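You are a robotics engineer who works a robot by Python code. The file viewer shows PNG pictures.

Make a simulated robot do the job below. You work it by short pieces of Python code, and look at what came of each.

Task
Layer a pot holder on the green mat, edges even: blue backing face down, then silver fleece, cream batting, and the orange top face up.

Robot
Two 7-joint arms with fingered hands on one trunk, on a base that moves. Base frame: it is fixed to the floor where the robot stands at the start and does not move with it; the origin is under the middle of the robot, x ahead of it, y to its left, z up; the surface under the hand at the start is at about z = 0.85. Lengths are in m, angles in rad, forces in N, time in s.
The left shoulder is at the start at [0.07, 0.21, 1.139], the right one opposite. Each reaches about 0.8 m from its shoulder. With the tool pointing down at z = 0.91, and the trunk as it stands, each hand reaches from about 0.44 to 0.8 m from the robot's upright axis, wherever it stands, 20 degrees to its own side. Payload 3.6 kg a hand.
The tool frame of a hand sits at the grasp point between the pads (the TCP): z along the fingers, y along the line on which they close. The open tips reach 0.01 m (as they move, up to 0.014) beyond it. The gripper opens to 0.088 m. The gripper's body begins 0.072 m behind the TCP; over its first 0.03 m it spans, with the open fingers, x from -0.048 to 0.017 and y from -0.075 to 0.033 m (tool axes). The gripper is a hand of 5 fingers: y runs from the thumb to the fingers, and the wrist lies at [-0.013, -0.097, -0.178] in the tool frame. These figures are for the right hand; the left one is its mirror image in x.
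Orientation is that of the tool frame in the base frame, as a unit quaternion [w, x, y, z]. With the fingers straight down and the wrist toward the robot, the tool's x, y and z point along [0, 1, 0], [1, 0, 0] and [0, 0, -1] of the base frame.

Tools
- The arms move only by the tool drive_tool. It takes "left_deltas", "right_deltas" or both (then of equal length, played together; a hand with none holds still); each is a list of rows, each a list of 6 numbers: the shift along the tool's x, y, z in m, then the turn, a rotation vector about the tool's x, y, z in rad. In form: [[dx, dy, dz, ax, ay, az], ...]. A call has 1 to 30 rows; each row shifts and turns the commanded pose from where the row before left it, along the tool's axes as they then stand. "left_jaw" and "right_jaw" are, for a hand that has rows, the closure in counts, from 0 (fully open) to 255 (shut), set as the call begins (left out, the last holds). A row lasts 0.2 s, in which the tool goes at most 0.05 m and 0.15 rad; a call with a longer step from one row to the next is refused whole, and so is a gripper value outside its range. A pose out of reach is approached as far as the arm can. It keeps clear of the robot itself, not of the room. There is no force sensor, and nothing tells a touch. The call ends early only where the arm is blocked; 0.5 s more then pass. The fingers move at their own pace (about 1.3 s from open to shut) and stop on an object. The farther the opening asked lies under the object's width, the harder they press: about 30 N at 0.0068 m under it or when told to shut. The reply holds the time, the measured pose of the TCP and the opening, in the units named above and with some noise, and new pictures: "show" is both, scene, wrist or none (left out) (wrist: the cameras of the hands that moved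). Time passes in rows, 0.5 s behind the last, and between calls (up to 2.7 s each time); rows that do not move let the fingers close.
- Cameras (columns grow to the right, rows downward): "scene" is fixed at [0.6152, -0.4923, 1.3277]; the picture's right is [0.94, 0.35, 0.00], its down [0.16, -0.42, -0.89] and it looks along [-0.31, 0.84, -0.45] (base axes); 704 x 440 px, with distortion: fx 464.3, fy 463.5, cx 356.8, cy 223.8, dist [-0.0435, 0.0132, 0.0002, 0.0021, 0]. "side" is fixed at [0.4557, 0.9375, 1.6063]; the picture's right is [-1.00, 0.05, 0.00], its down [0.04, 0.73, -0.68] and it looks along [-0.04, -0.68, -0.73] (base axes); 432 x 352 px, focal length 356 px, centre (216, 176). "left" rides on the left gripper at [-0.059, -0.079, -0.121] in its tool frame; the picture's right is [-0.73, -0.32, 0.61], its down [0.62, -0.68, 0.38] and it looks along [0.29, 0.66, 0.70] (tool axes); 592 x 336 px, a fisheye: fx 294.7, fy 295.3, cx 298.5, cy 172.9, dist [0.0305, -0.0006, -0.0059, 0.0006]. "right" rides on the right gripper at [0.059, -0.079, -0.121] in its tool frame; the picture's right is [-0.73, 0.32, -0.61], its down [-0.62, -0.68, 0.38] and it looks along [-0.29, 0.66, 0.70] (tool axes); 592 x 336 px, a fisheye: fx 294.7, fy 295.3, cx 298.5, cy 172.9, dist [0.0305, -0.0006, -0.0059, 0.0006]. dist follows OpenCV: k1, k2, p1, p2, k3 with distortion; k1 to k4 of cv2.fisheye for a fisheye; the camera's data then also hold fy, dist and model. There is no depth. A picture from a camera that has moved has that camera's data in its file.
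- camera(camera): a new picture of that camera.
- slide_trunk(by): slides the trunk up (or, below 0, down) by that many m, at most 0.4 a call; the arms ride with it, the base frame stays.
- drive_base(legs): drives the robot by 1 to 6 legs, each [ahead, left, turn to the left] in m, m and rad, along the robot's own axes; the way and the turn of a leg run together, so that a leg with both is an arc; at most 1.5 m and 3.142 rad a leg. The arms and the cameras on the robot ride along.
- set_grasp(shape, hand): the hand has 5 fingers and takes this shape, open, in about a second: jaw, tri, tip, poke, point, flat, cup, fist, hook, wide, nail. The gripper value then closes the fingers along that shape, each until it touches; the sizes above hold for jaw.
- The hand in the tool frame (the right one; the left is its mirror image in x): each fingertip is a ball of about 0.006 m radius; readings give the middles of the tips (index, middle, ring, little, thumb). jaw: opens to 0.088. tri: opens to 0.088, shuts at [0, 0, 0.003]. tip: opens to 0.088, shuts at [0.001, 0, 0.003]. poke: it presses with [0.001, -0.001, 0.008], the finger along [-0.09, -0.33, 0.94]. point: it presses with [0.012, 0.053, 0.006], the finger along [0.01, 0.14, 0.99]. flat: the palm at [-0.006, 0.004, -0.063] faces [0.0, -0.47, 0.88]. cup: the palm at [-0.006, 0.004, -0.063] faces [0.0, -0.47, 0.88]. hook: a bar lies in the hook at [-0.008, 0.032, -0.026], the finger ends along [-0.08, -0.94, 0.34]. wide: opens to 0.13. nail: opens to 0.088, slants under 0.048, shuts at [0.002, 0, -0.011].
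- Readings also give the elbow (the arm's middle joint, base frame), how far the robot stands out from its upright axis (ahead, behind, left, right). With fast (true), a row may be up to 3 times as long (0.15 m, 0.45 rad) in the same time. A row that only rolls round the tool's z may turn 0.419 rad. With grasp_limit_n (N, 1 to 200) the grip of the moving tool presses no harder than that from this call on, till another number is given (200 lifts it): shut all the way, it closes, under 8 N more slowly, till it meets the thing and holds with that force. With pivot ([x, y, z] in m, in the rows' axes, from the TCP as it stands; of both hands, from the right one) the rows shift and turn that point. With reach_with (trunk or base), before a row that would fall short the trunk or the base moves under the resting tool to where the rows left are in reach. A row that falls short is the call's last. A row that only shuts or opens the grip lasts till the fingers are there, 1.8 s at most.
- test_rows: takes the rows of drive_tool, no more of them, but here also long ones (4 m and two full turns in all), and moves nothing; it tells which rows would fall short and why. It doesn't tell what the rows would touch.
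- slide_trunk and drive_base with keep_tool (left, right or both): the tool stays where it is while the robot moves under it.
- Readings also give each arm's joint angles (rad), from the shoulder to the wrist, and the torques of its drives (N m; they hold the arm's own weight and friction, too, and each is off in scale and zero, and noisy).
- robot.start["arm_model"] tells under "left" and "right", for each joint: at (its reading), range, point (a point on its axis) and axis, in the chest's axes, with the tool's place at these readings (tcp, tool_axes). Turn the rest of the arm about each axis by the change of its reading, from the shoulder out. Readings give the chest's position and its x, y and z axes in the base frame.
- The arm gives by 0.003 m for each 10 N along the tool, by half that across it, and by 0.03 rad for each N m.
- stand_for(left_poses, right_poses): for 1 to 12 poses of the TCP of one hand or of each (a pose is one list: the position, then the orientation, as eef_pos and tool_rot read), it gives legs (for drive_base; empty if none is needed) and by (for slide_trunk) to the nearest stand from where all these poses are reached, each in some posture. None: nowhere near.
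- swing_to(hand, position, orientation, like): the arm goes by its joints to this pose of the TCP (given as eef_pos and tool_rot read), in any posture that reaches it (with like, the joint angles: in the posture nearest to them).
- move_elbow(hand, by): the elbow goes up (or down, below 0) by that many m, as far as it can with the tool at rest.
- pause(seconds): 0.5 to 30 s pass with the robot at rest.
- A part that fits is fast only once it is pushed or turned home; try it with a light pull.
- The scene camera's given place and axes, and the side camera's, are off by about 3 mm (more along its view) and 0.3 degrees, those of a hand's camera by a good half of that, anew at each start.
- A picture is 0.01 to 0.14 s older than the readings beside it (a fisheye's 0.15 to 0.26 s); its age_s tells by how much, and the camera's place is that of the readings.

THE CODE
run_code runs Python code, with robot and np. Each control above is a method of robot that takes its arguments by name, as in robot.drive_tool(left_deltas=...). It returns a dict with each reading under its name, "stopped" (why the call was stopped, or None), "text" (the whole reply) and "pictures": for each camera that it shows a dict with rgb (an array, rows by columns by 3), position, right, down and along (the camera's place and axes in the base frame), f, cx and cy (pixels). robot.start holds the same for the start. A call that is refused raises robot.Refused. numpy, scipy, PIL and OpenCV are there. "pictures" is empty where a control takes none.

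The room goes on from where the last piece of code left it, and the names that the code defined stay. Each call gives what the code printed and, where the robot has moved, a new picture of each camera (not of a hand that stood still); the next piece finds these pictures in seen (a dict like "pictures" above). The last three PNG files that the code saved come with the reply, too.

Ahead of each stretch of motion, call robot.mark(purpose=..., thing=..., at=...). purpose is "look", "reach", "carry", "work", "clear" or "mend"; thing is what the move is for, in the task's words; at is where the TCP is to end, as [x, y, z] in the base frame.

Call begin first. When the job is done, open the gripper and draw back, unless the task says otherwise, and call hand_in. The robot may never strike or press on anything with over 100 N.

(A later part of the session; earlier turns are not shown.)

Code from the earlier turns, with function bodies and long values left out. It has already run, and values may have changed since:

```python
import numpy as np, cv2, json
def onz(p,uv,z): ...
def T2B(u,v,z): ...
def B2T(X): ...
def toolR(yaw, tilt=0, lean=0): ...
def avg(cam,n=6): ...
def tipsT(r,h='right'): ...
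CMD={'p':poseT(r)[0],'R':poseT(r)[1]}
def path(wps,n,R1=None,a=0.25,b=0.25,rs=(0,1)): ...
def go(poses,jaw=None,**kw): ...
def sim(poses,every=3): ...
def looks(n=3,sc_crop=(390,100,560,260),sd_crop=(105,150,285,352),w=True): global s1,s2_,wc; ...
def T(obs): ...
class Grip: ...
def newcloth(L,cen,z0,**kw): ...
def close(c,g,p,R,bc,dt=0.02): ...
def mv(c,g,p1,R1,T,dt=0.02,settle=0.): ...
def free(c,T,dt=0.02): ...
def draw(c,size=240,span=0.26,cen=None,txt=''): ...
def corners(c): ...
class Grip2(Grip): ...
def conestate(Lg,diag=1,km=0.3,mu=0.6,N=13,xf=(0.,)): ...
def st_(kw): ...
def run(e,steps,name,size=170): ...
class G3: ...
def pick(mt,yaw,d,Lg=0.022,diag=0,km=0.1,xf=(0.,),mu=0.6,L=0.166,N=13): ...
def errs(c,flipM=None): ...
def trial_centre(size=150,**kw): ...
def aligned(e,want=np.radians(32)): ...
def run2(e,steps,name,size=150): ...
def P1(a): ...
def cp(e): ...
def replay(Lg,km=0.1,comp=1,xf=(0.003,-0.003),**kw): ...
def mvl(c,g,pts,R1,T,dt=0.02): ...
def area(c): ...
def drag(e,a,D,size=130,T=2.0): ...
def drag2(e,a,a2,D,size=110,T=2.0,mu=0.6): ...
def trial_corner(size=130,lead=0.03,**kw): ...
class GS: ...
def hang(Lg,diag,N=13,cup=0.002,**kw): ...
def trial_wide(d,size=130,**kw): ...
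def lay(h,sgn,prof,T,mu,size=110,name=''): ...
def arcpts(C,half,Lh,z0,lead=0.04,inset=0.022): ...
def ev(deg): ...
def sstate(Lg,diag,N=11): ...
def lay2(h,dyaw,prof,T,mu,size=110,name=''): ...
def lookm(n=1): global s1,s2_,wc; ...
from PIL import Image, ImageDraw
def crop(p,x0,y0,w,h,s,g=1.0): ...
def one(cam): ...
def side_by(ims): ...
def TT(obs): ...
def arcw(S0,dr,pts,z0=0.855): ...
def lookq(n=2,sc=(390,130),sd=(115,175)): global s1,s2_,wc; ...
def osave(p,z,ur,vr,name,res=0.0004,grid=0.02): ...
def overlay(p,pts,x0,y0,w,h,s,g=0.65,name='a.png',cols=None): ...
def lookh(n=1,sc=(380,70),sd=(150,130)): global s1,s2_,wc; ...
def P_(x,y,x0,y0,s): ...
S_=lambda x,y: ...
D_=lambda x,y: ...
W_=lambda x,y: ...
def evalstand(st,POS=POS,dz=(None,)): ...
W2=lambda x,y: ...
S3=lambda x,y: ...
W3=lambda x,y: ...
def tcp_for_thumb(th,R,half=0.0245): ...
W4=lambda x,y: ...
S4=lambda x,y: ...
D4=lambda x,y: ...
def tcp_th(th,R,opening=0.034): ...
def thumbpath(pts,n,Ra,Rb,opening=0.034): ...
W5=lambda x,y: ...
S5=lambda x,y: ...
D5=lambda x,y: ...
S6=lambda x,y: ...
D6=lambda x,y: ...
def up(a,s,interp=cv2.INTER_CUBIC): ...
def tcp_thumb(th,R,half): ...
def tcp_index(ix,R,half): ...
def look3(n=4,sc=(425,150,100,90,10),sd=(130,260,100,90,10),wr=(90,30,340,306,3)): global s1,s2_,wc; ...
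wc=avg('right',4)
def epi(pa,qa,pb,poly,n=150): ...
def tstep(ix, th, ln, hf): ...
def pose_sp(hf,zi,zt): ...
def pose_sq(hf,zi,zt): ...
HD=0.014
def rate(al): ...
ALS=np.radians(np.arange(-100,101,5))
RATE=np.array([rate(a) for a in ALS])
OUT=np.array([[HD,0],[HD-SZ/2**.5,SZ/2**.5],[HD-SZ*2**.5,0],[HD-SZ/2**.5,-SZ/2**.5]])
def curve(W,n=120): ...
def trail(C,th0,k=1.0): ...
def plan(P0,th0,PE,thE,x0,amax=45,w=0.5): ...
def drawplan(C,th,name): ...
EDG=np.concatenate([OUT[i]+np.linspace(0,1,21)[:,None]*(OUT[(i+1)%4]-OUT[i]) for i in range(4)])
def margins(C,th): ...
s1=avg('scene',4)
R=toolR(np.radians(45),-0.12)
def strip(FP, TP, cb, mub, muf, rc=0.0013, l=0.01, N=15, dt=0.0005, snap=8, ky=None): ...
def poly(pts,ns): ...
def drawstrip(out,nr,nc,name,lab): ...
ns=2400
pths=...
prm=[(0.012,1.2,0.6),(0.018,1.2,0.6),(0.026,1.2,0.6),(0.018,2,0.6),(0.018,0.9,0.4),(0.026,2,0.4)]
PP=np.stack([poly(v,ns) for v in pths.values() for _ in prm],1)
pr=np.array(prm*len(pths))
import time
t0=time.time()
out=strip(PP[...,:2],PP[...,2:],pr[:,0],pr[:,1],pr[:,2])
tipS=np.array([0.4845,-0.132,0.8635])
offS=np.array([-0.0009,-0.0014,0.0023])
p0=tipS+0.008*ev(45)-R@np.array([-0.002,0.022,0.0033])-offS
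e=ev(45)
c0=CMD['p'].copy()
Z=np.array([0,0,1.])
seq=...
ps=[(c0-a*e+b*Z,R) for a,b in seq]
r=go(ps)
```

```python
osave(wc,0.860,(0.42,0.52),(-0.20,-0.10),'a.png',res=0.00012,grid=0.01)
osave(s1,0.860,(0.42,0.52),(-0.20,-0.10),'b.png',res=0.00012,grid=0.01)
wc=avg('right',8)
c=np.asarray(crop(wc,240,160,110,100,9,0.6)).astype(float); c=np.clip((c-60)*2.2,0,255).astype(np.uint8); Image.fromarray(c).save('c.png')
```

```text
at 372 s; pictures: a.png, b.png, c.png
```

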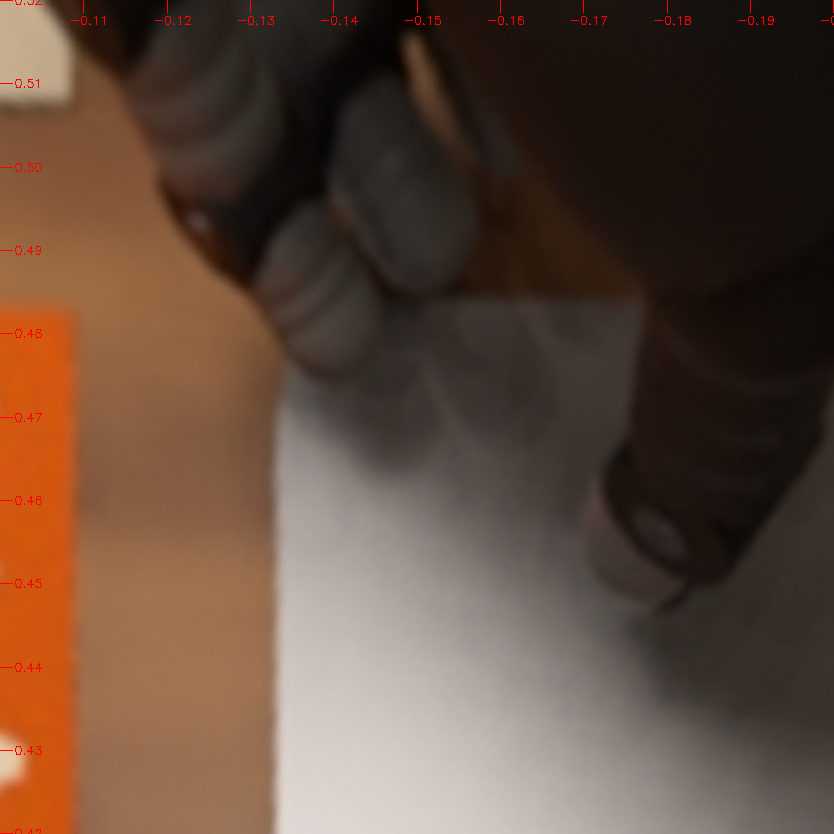

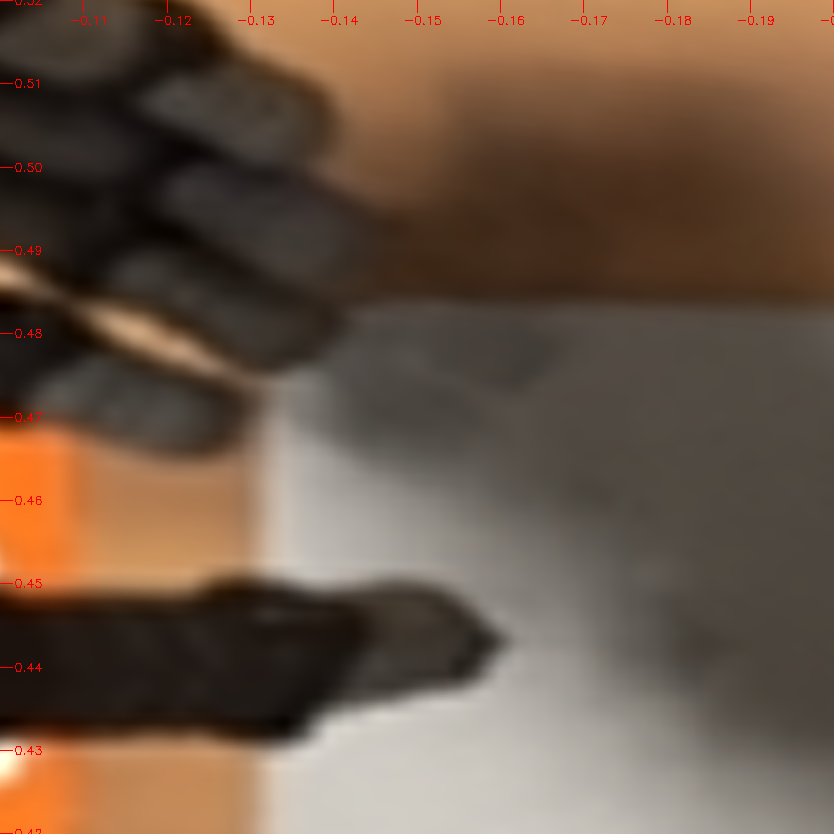

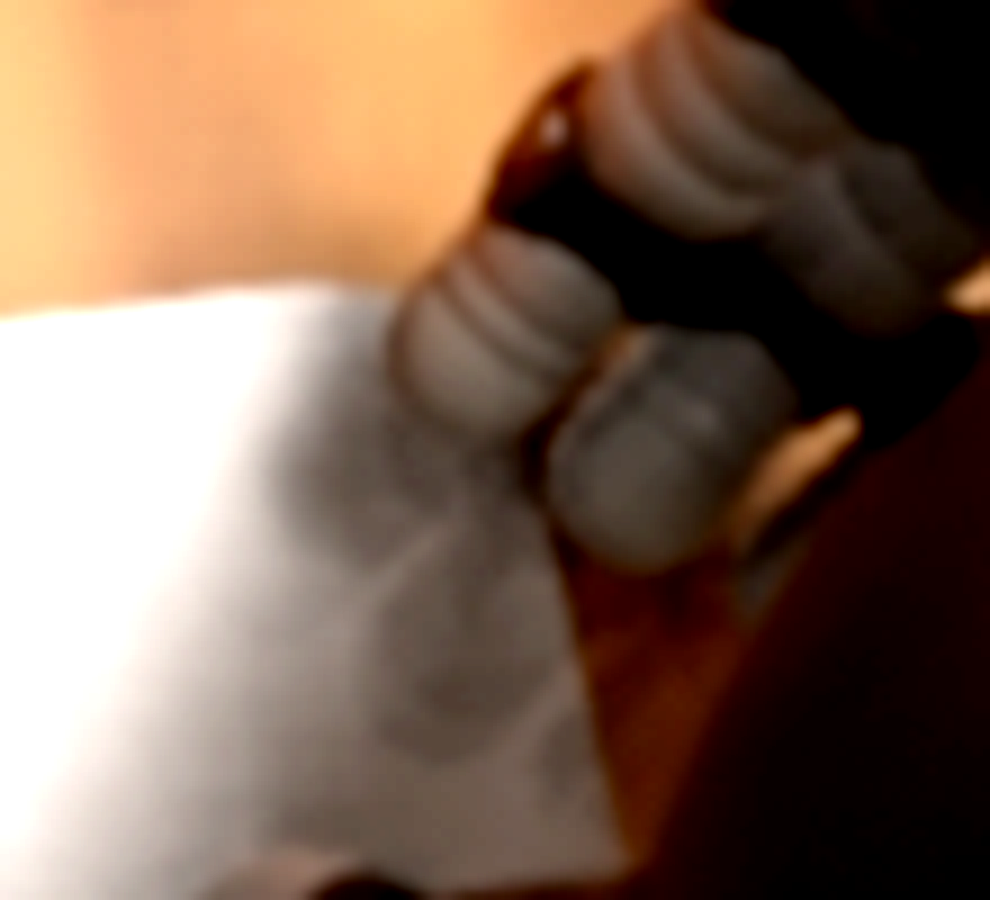

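```python
robot.mark(purpose='mend',thing='silver fleece',at=T2B(*c0).round(3).tolist())
ps=path([c0-0.008*e+0.0135*Z,c0+0.001*e+0.007*Z,c0+0.002*e-0.0022*Z],7,R,a=0.25,b=0.4)
r=go(ps)
print(tipsT(r).round(4), r['right_fingertips'])
look3(5,sc=(370,305,80,65,12),sd=(160,100,50,45,20),wr=(240,160,110,100,9))
```

```text
t 374.0 stopped None pT [ 0.4763 -0.1383  0.8705] err [ 0.0004 -0.001   0.0056] rot err [ 0.002  0.002 -0.   ] open 0.0303
   q [ 1.211  2.419 -2.042  1.943  2.26  -0.45  -1.115] tq [-6.08, 3.12, 3.21, -0.76, 0.01, -0.11, 0.02] elbow [ 0.219 -0.221  1.258] chest z 1.1933 {'gift': 0.182, 'st2': 0.26}
    ["right joints allow a turn about the tool's z of: [1.047, -2.618]"]
[[ 0.4866 -0.1205  0.8656]
 [ 0.4965 -0.1305  0.8649]
 [ 0.507  -0.1401  0.8673]
 [ 0.5186 -0.1465  0.8777]
 [ 0.4613 -0.1534  0.8704]] [[0.0053, 0.0203, 0.0025], [-0.0088, 0.0203, 0.0031], [-0.023, 0.0207, 0.0006], [-0.0357, 0.023, -0.0102], [-0.0001, -0.0211, 0.0027]]
at 374 s; pictures: scene, right, side, a.png, b.png, c.png
```

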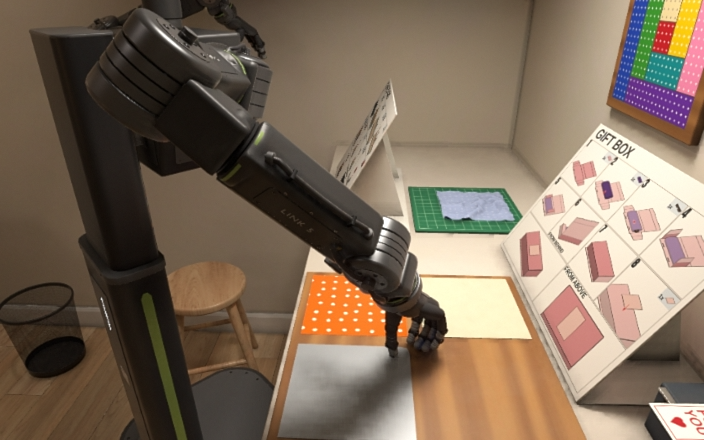

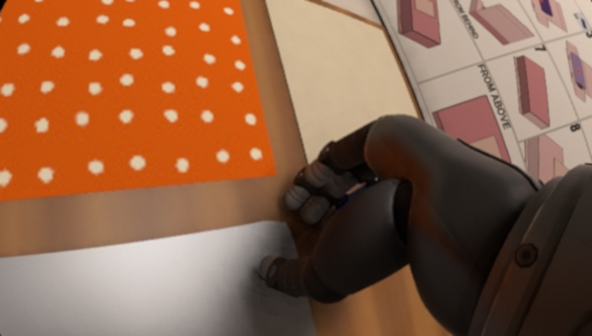

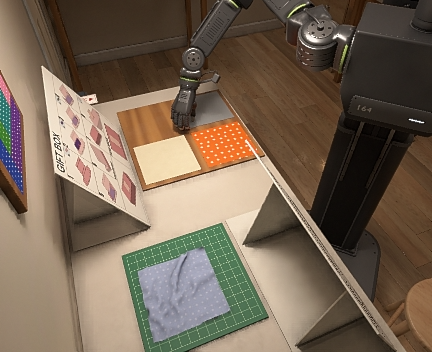

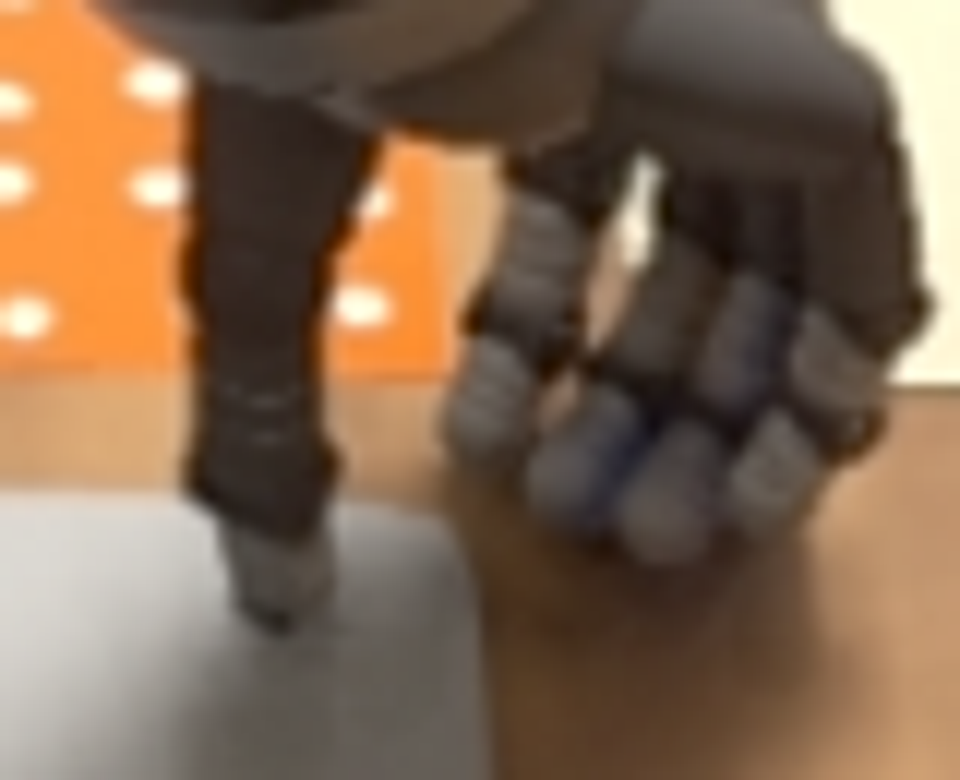

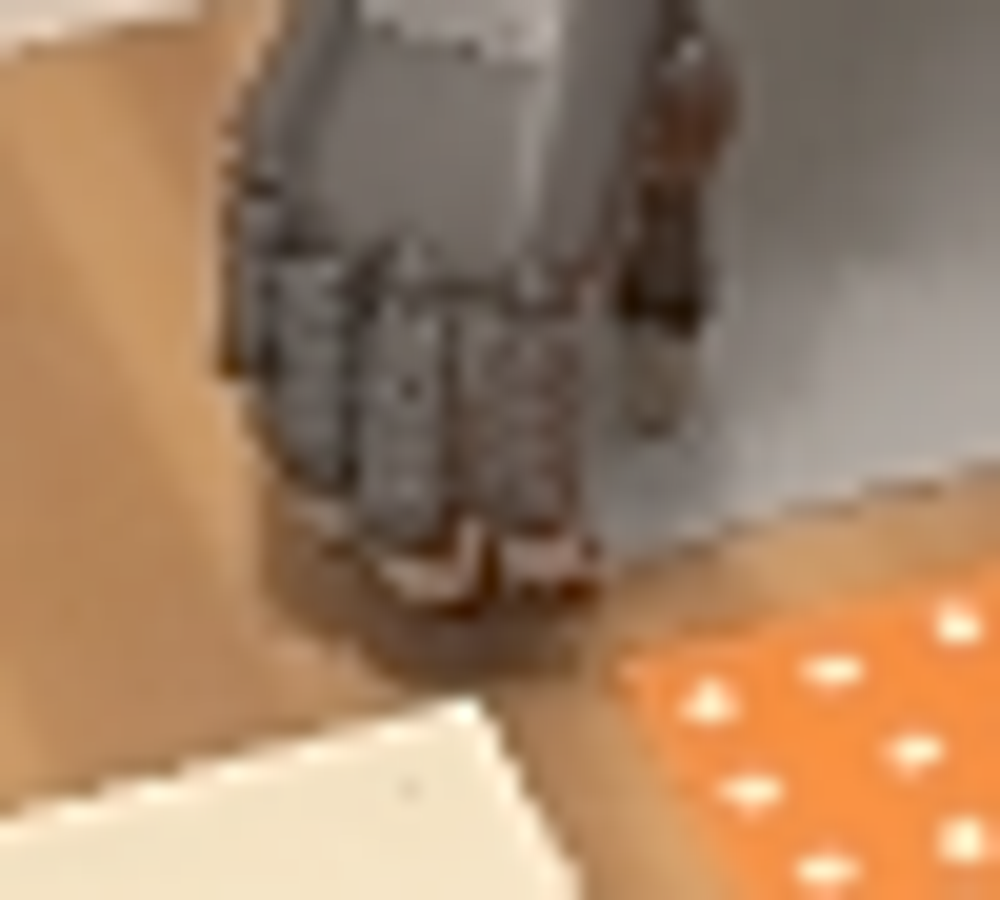

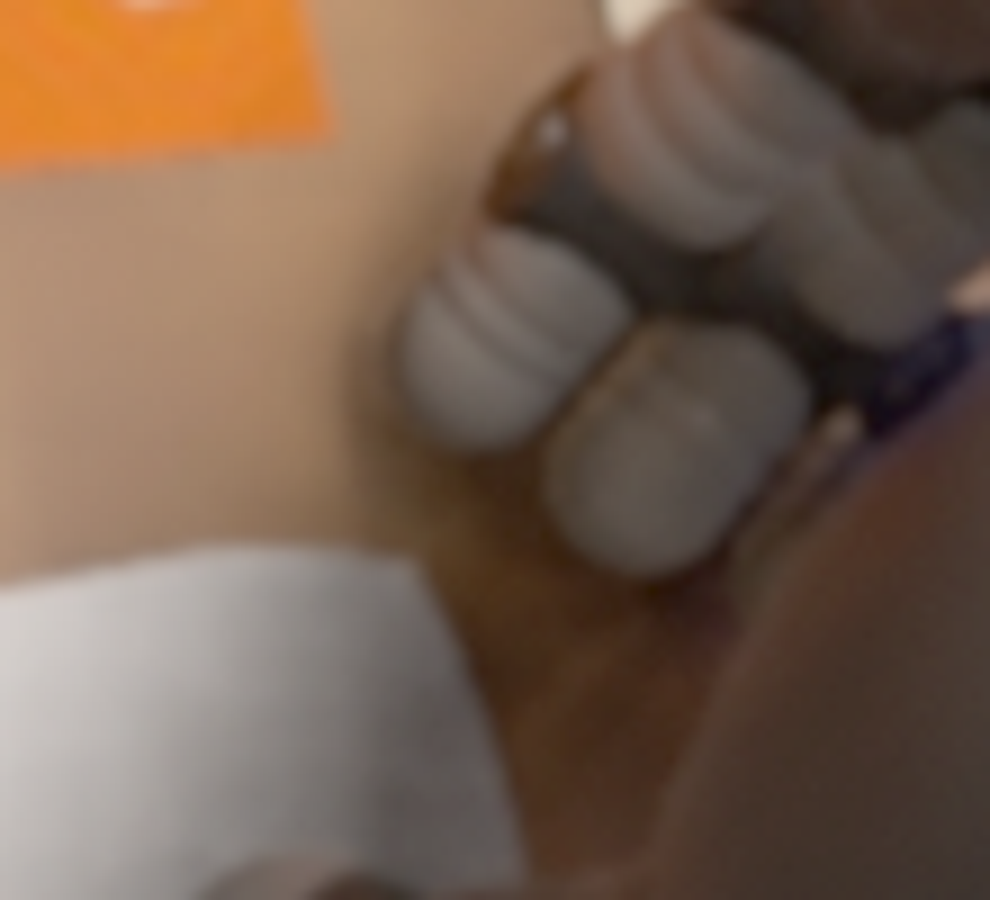

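```python
print(T([(wc,P_(416,566,240,160,9)),(s1,P_(447,520,370,305,12))]))
for z in (0.858,0.860,0.863,0.866):
    print(z,B2T(onz(wc,P_(416,566,240,160,9),z)).round(4),B2T(onz(s1,P_(447,520,370,305,12),z)).round(4))
s1=avg('scene',10); wc=avg('right',8)
osave(wc,0.860,(0.44,0.50),(-0.18,-0.12),'a.png',res=0.00008,grid=0.005)
osave(s1,0.860,(0.44,0.50),(-0.18,-0.12),'b.png',res=0.00008,grid=0.005)
c=np.asarray(crop(wc,250,195,70,70,14,0.6)).astype(float); c=np.clip((c-70)*2.0,0,255).astype(np.uint8); Image.fromarray(c).save('c.png')
```

```text
(array([ 0.481, -0.136,  0.861]), [0.0001, 0.0001])
0.858 [[ 0.4831 -0.1354  0.858 ]] [[ 0.4814 -0.1327  0.858 ]]
0.86 [[ 0.4817 -0.1356  0.86  ]] [[ 0.4811 -0.1349  0.86  ]]
0.863 [[ 0.4798 -0.1357  0.863 ]] [[ 0.4808 -0.1383  0.863 ]]
0.866 [[ 0.4778 -0.1359  0.866 ]] [[ 0.4804 -0.1417  0.866 ]]
at 374 s; pictures: a.png, b.png, c.png
```

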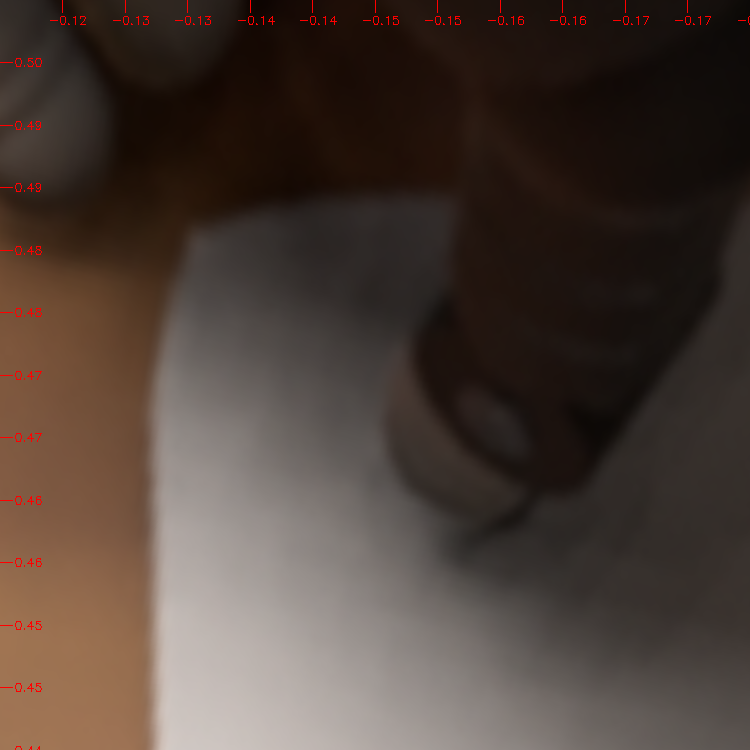

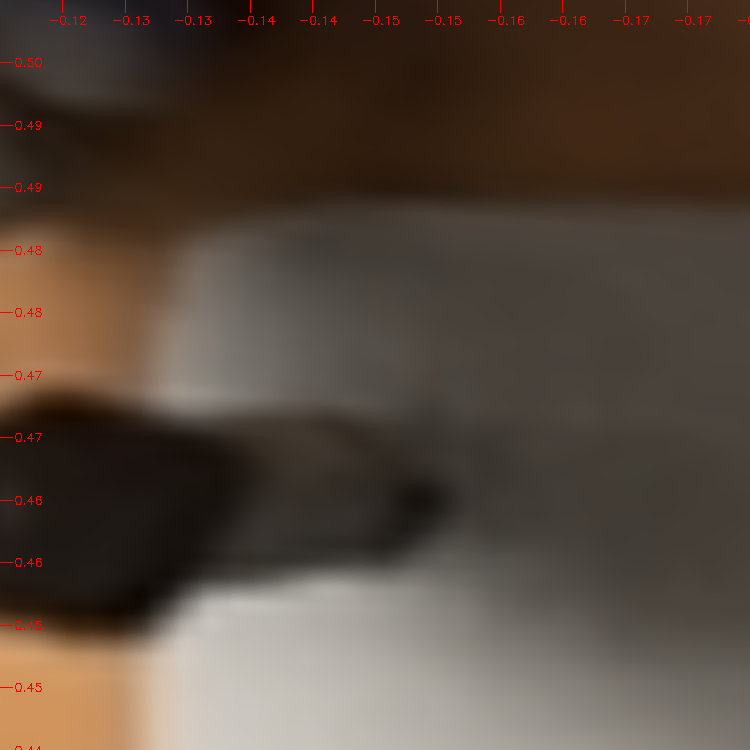

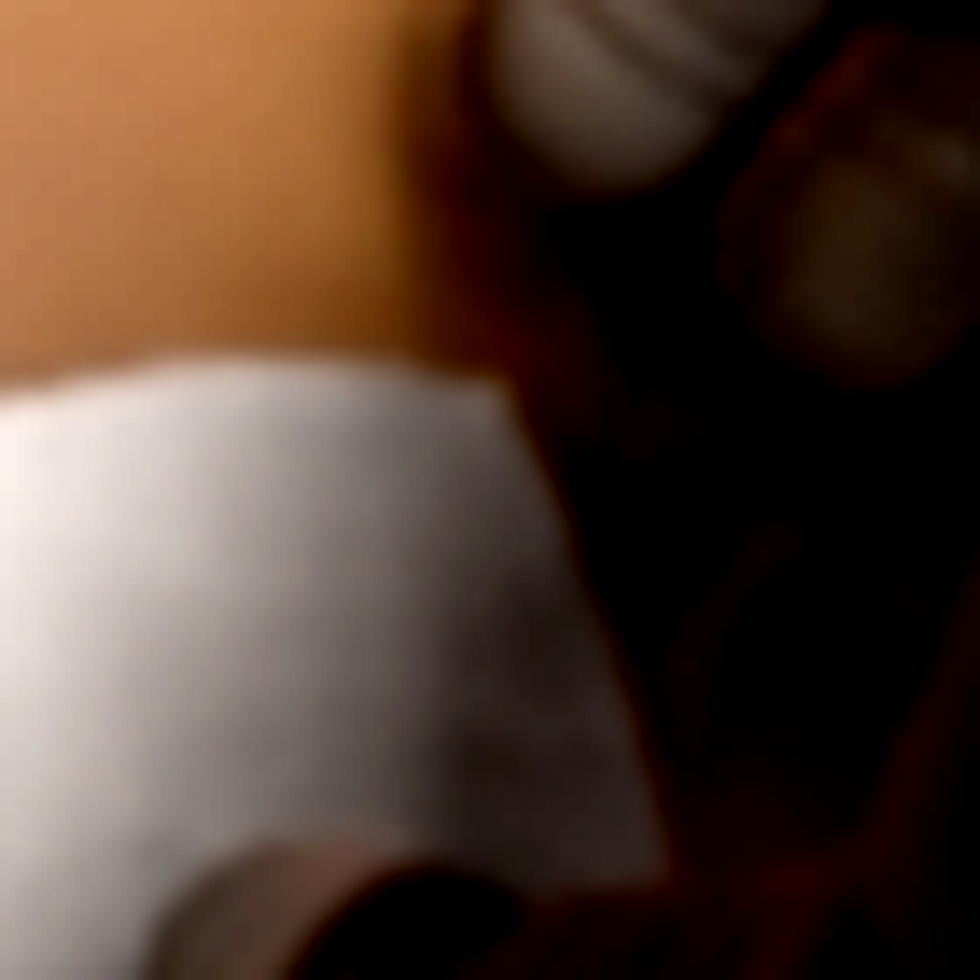

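```python
R0=toolR(np.radians(45),0)
offS=np.array([0.0002,-0.001,0.0036])
pp=np.array([0.4835,-0.133,0.8705])-(0.017+0.0256)*e-R0@np.array([-0.001,0,0])-offS-0.0014*Z
print(pp)
robot.mark(purpose='reach',thing='silver fleece',at=T2B(*pp).round(3).tolist())
c1=CMD['p'].copy()
ps=path([c1+0.010*Z-0.003*e,(c1+pp)/2+0.015*Z,pp+0.008*Z,pp],9,R0,a=0.25,b=0.4,rs=(0.15,0.8))
r=go(ps,jaw=150)
print(tipsT(r).round(4), r['right_fingertips'])
look3(3,sc=(360,305,80,65,12),sd=(160,100,50,45,20),wr=(200,130,180,162,6))
```

```text
[ 0.4525 -0.1614  0.8655]
t 376.3 stopped None pT [ 0.4524 -0.1633  0.869 ] err [-0.     -0.0019  0.0035] rot err [ 0.002 -0.    -0.001] open 0.0377
   q [ 1.333  2.559 -2.117  1.881  2.464 -0.548 -1.454] tq [-8.88, 2.02, 5.4, -0.3, 0.11, 0.04, 0.11] elbow [ 0.173 -0.22   1.233] chest z 1.1932 {'gift': 0.206, 'st2': 0.26}
    ["right joints allow a turn about the tool's z of: [1.222, -2.618]"]
[[ 0.4654 -0.1421  0.866 ]
 [ 0.4764 -0.1524  0.8658]
 [ 0.4856 -0.1623  0.8688]
 [ 0.4964 -0.1712  0.8797]
 [ 0.4346 -0.1813  0.8668]] [[0.0058, 0.0242, 0.003], [-0.0093, 0.0246, 0.0032], [-0.0228, 0.0241, 0.0002], [-0.0367, 0.0254, -0.0107], [-0.0001, -0.0254, 0.0022]]
at 376 s; pictures: scene, right, side, a.png, b.png, c.png
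```

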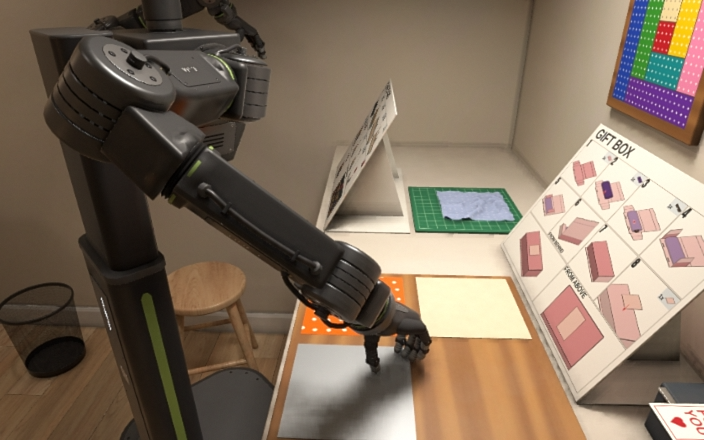

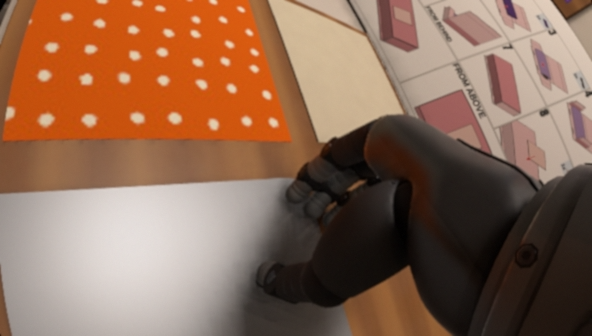

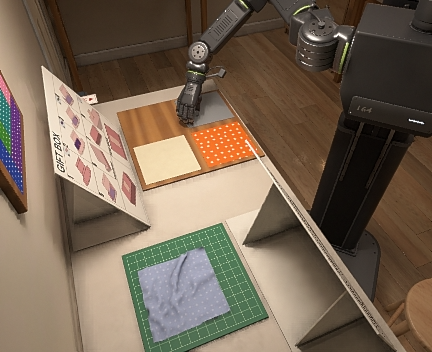

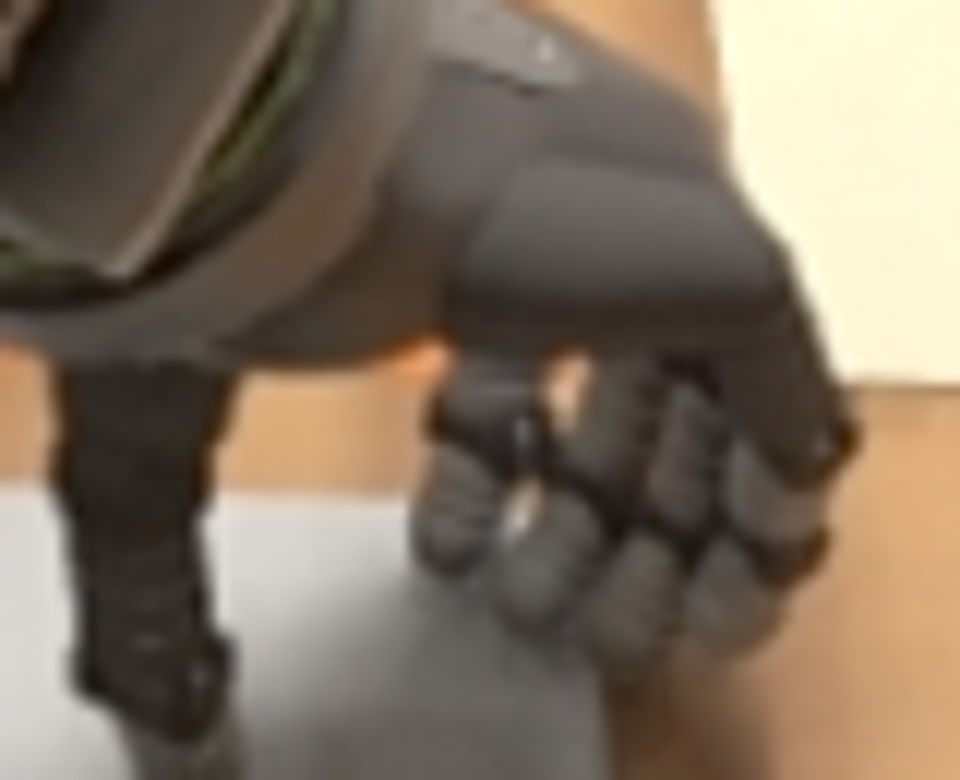

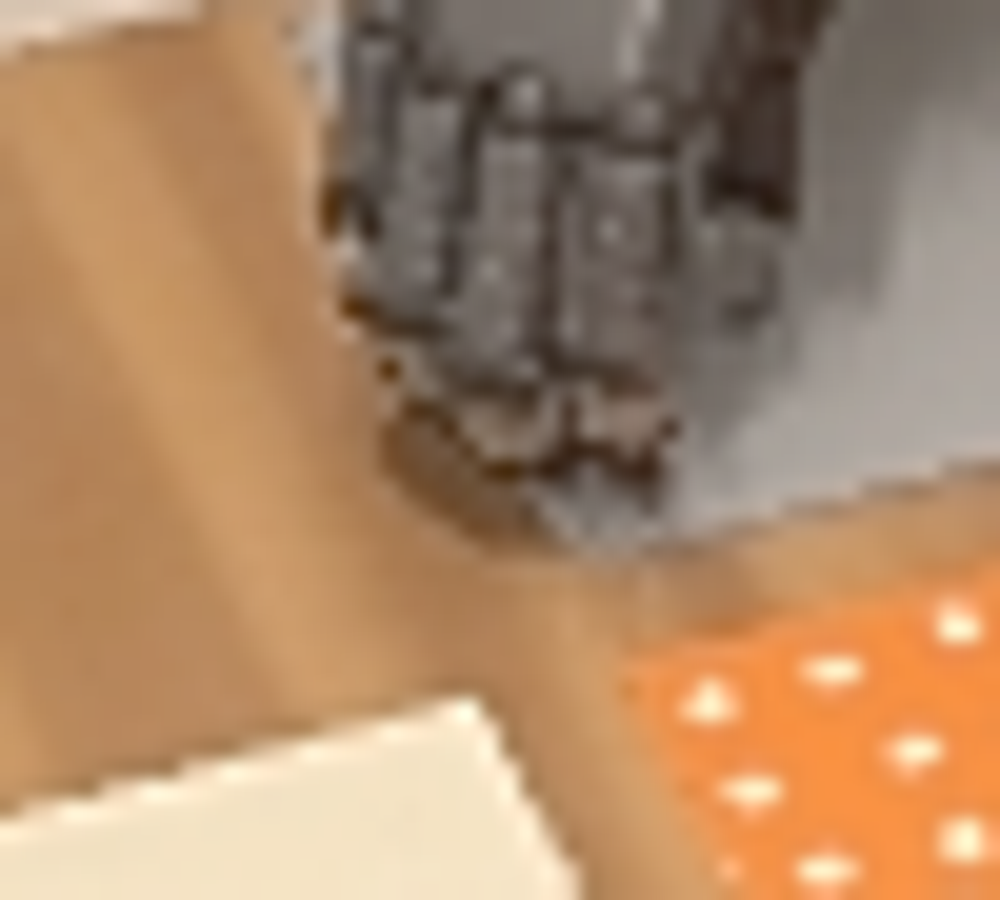

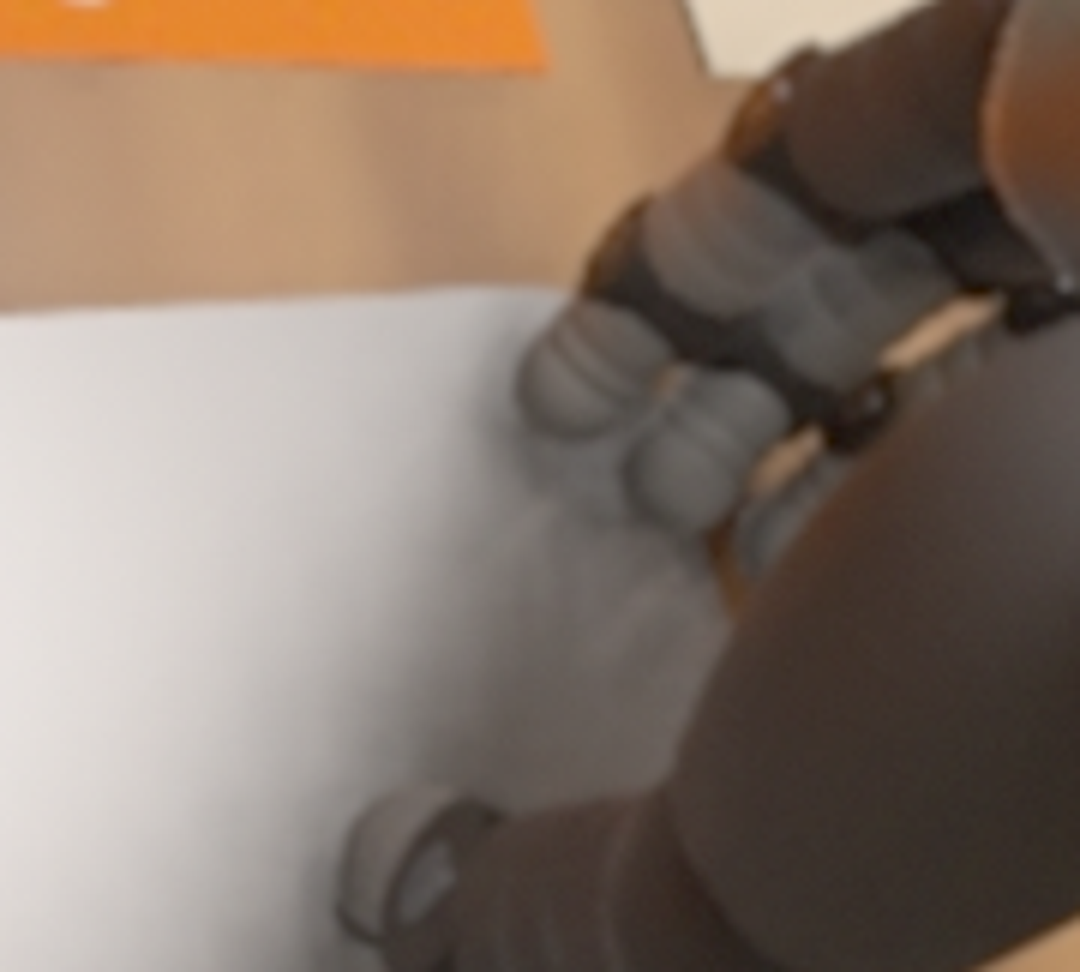

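```python
r=go([(pp-0.0014*Z,R0)])
print(tipsT(r).round(4))
```

```text
t 377.1 stopped None pT [ 0.4526 -0.1629  0.8691] err [ 0.0001 -0.0015  0.005 ] rot err [-0.    -0.002 -0.001] open 0.036
   q [ 1.335  2.559 -2.117  1.881  2.464 -0.546 -1.454] tq [-7.82, 2.06, 3.15, -0.57, -0.05, -0.16, 0.03] elbow [ 0.168 -0.222  1.235] chest z 1.1936 {'gift': 0.205, 'st2': 0.26}
    ["right joints allow a turn about the tool's z of: [1.222, -2.618]"]
[[ 0.4664 -0.1415  0.8658]
 [ 0.4765 -0.1521  0.8659]
 [ 0.4857 -0.1619  0.869 ]
 [ 0.4965 -0.1708  0.8799]
 [ 0.4347 -0.1809  0.8669]]
at 377 s; pictures: scene, side
```

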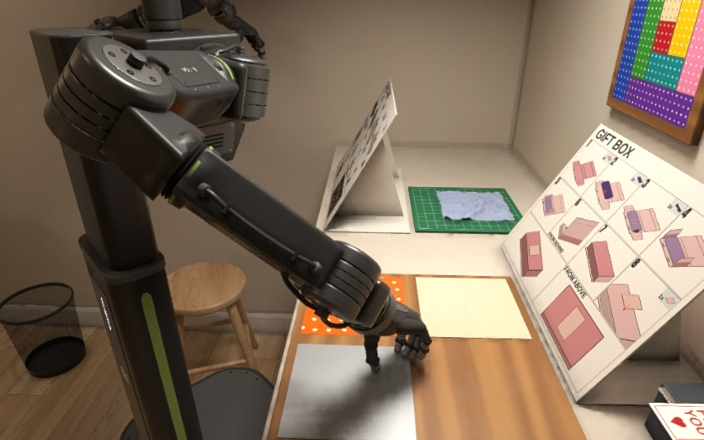

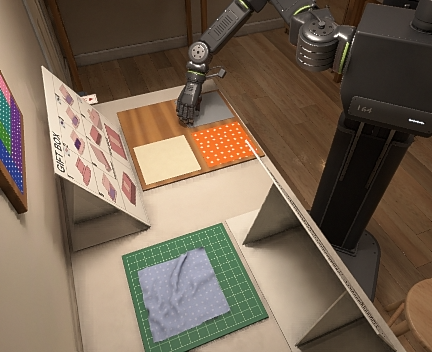

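```python
R1=toolR(np.radians(45),0.012)
r=go([(CMD['p'].copy(),R1)]*5,jaw=255,grasp_limit_n=10)
print(tipsT(r).round(4), r['right_fingertips'])
look3(4,sc=(340,305,100,85,10),sd=(160,90,70,55,14),wr=(140,100,262,236,4))
```

```text
t 378.7 stopped None pT [ 0.4508 -0.164   0.8708] err [-0.0017 -0.0026  0.0067] rot err [0.006 0.001 0.003] open 0.0
   q [ 1.344  2.566 -2.119  1.878  2.466 -0.557 -1.459] tq [-8.03, 0.7, 3.94, -0.24, -0.02, 0.17, 0.06] elbow [ 0.167 -0.224  1.234] chest z 1.1919 {'gift': 0.207, 'st2': 0.259}
    ["right joints allow a turn about the tool's z of: [1.222, -2.618]"]
[[ 0.4488 -0.1594  0.8683]
 [ 0.4593 -0.1698  0.8663]
 [ 0.4669 -0.18    0.8704]
 [ 0.4788 -0.1867  0.881 ]
 [ 0.443  -0.1722  0.8676]] [[0.0047, 0.0018, 0.0025], [-0.0101, 0.0019, 0.0045], [-0.0227, 0.0001, 0.0004], [-0.0358, 0.0039, -0.0102], [-0.0003, -0.0114, 0.0031]]
at 379 s; pictures: scene, right, side, a.png, b.png, c.png
```

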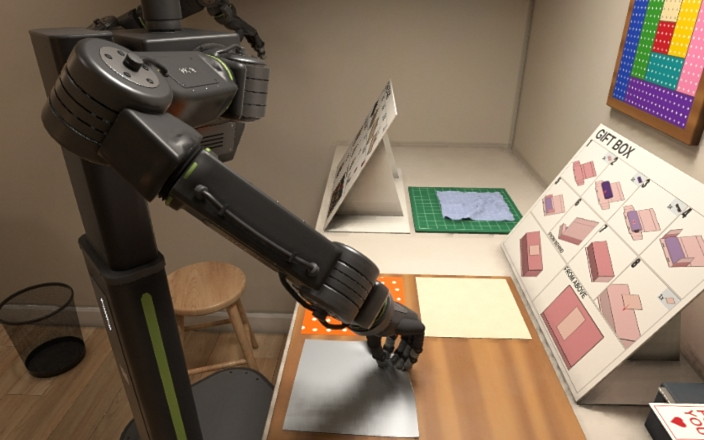

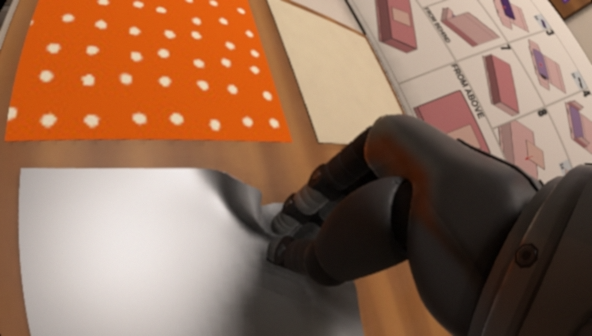

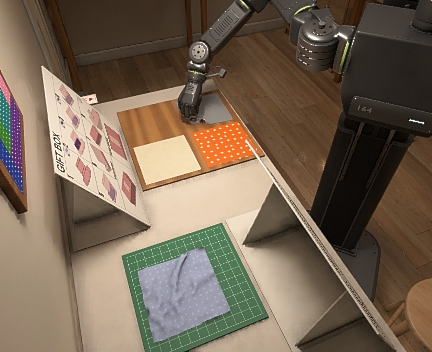

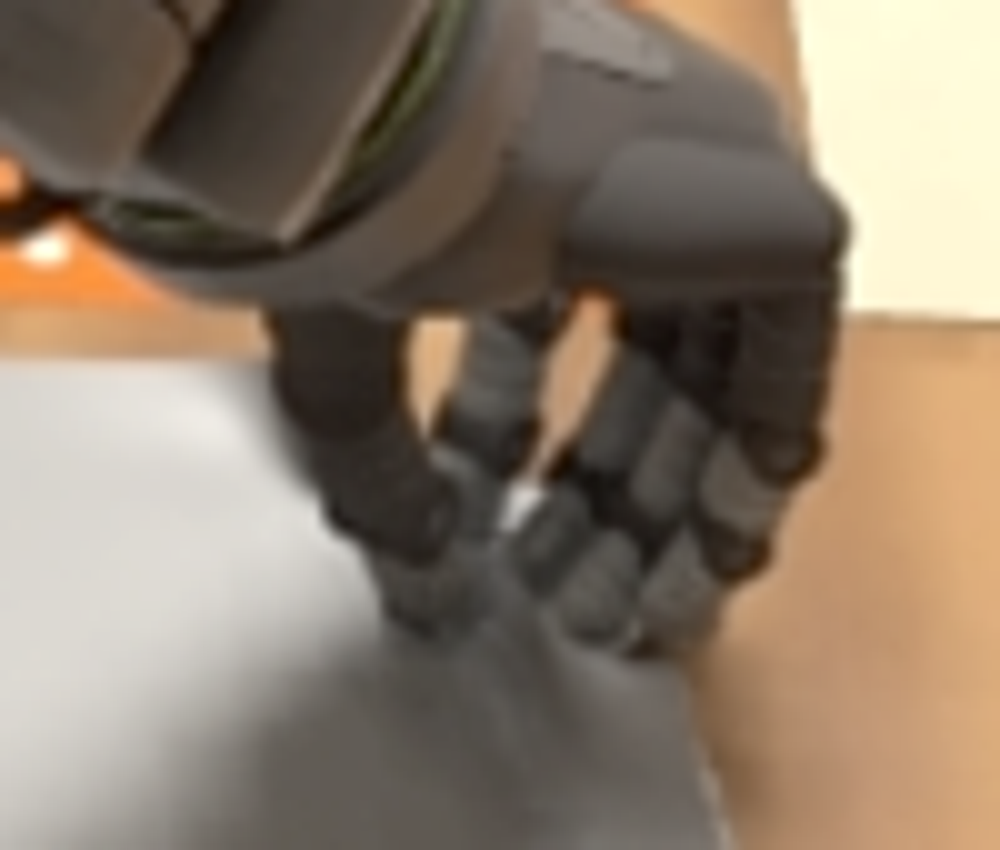

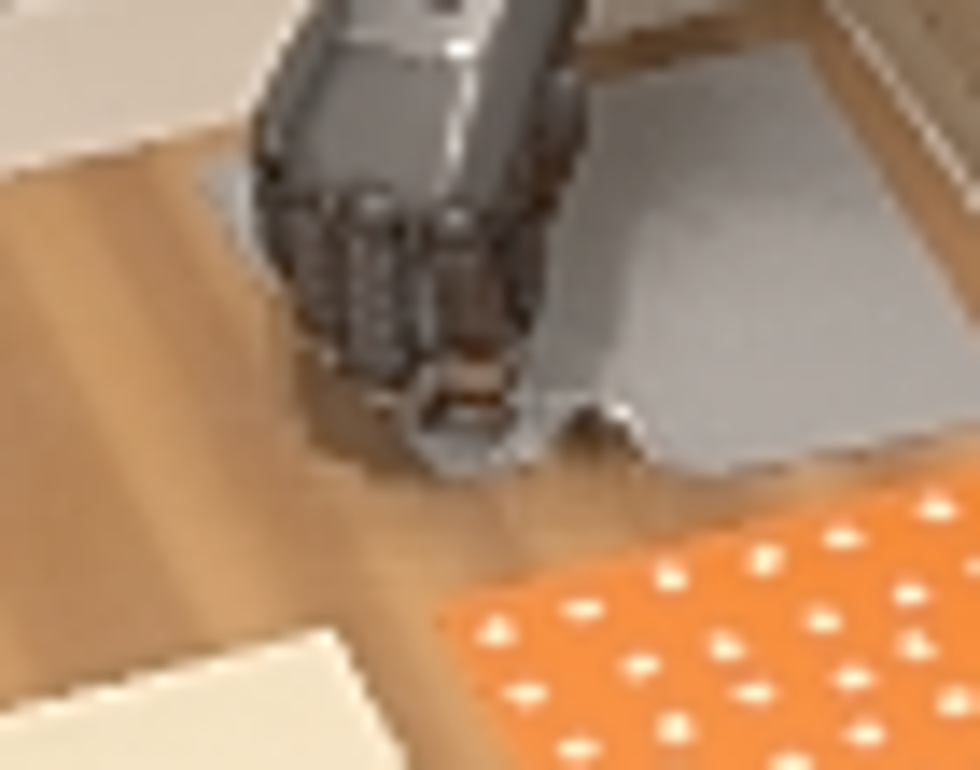

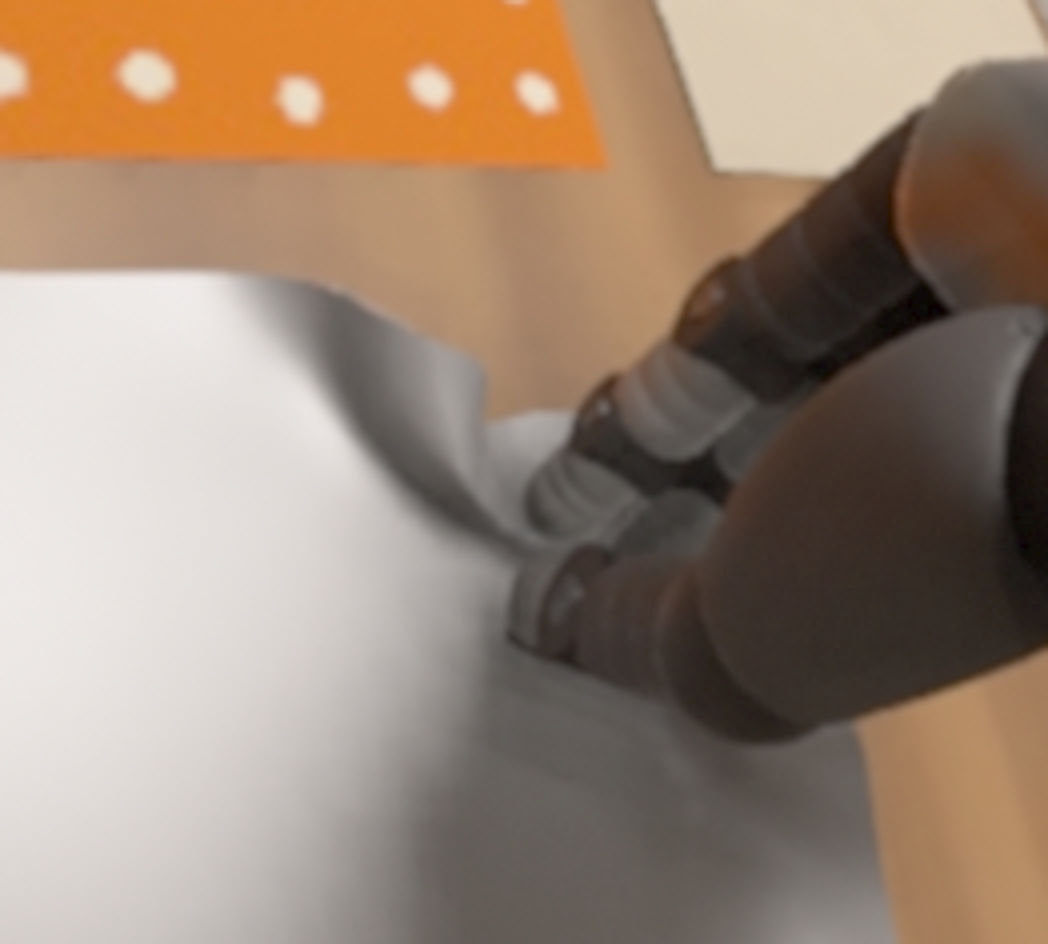

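```python
osave(s1,0.860,(0.30,0.54),(-0.32,-0.08),'a.png',res=0.0003,grid=0.02)
osave(wc,0.860,(0.30,0.54),(-0.32,-0.08),'b.png',res=0.0003,grid=0.02)
print(HD, OUT, EDG.shape, EDG[:3], ALS, RATE)
```

```text
0.014 [[ 0.014   0.    ]
 [-0.1034  0.1174]
 [-0.2208  0.    ]
 [-0.1034 -0.1174]] (84, 2) [[0.014  0.    ]
 [0.0081 0.0059]
 [0.0023 0.0117]] [-1.7453 -1.6581 -1.5708 -1.4835 -1.3963 -1.309  -1.2217 -1.1345 -1.0472 -0.9599 -0.8727 -0.7854 -0.6981 -0.6109 -0.5236 -0.4363 -0.3491 -0.2618
 -0.1745 -0.0873  0.      0.0873  0.1745  0.2618  0.3491  0.4363  0.5236  0.6109  0.6981  0.7854  0.8727  0.9599  1.0472  1.1345  1.2217  1.309
  1.3963  1.4835  1.5708  1.6581  1.7453] [-6.446  -6.4386 -6.4577 -6.4386 -6.446  -6.4309 -6.4371 -6.3764 -6.3229 -6.145  -5.8597 -5.4566 -4.9707 -4.4362 -3.8661 -3.2666 -2.6427 -1.9993
 -1.3411 -0.673   0.      0.673   1.3411  1.9993  2.6427  3.2666  3.8661  4.4362  4.9707  5.4566  5.8597  6.145   6.3229  6.3764  6.4371  6.4309
  6.446   6.4386  6.4577  6.4386  6.446 ]
at 379 s; pictures: a.png, b.png
```

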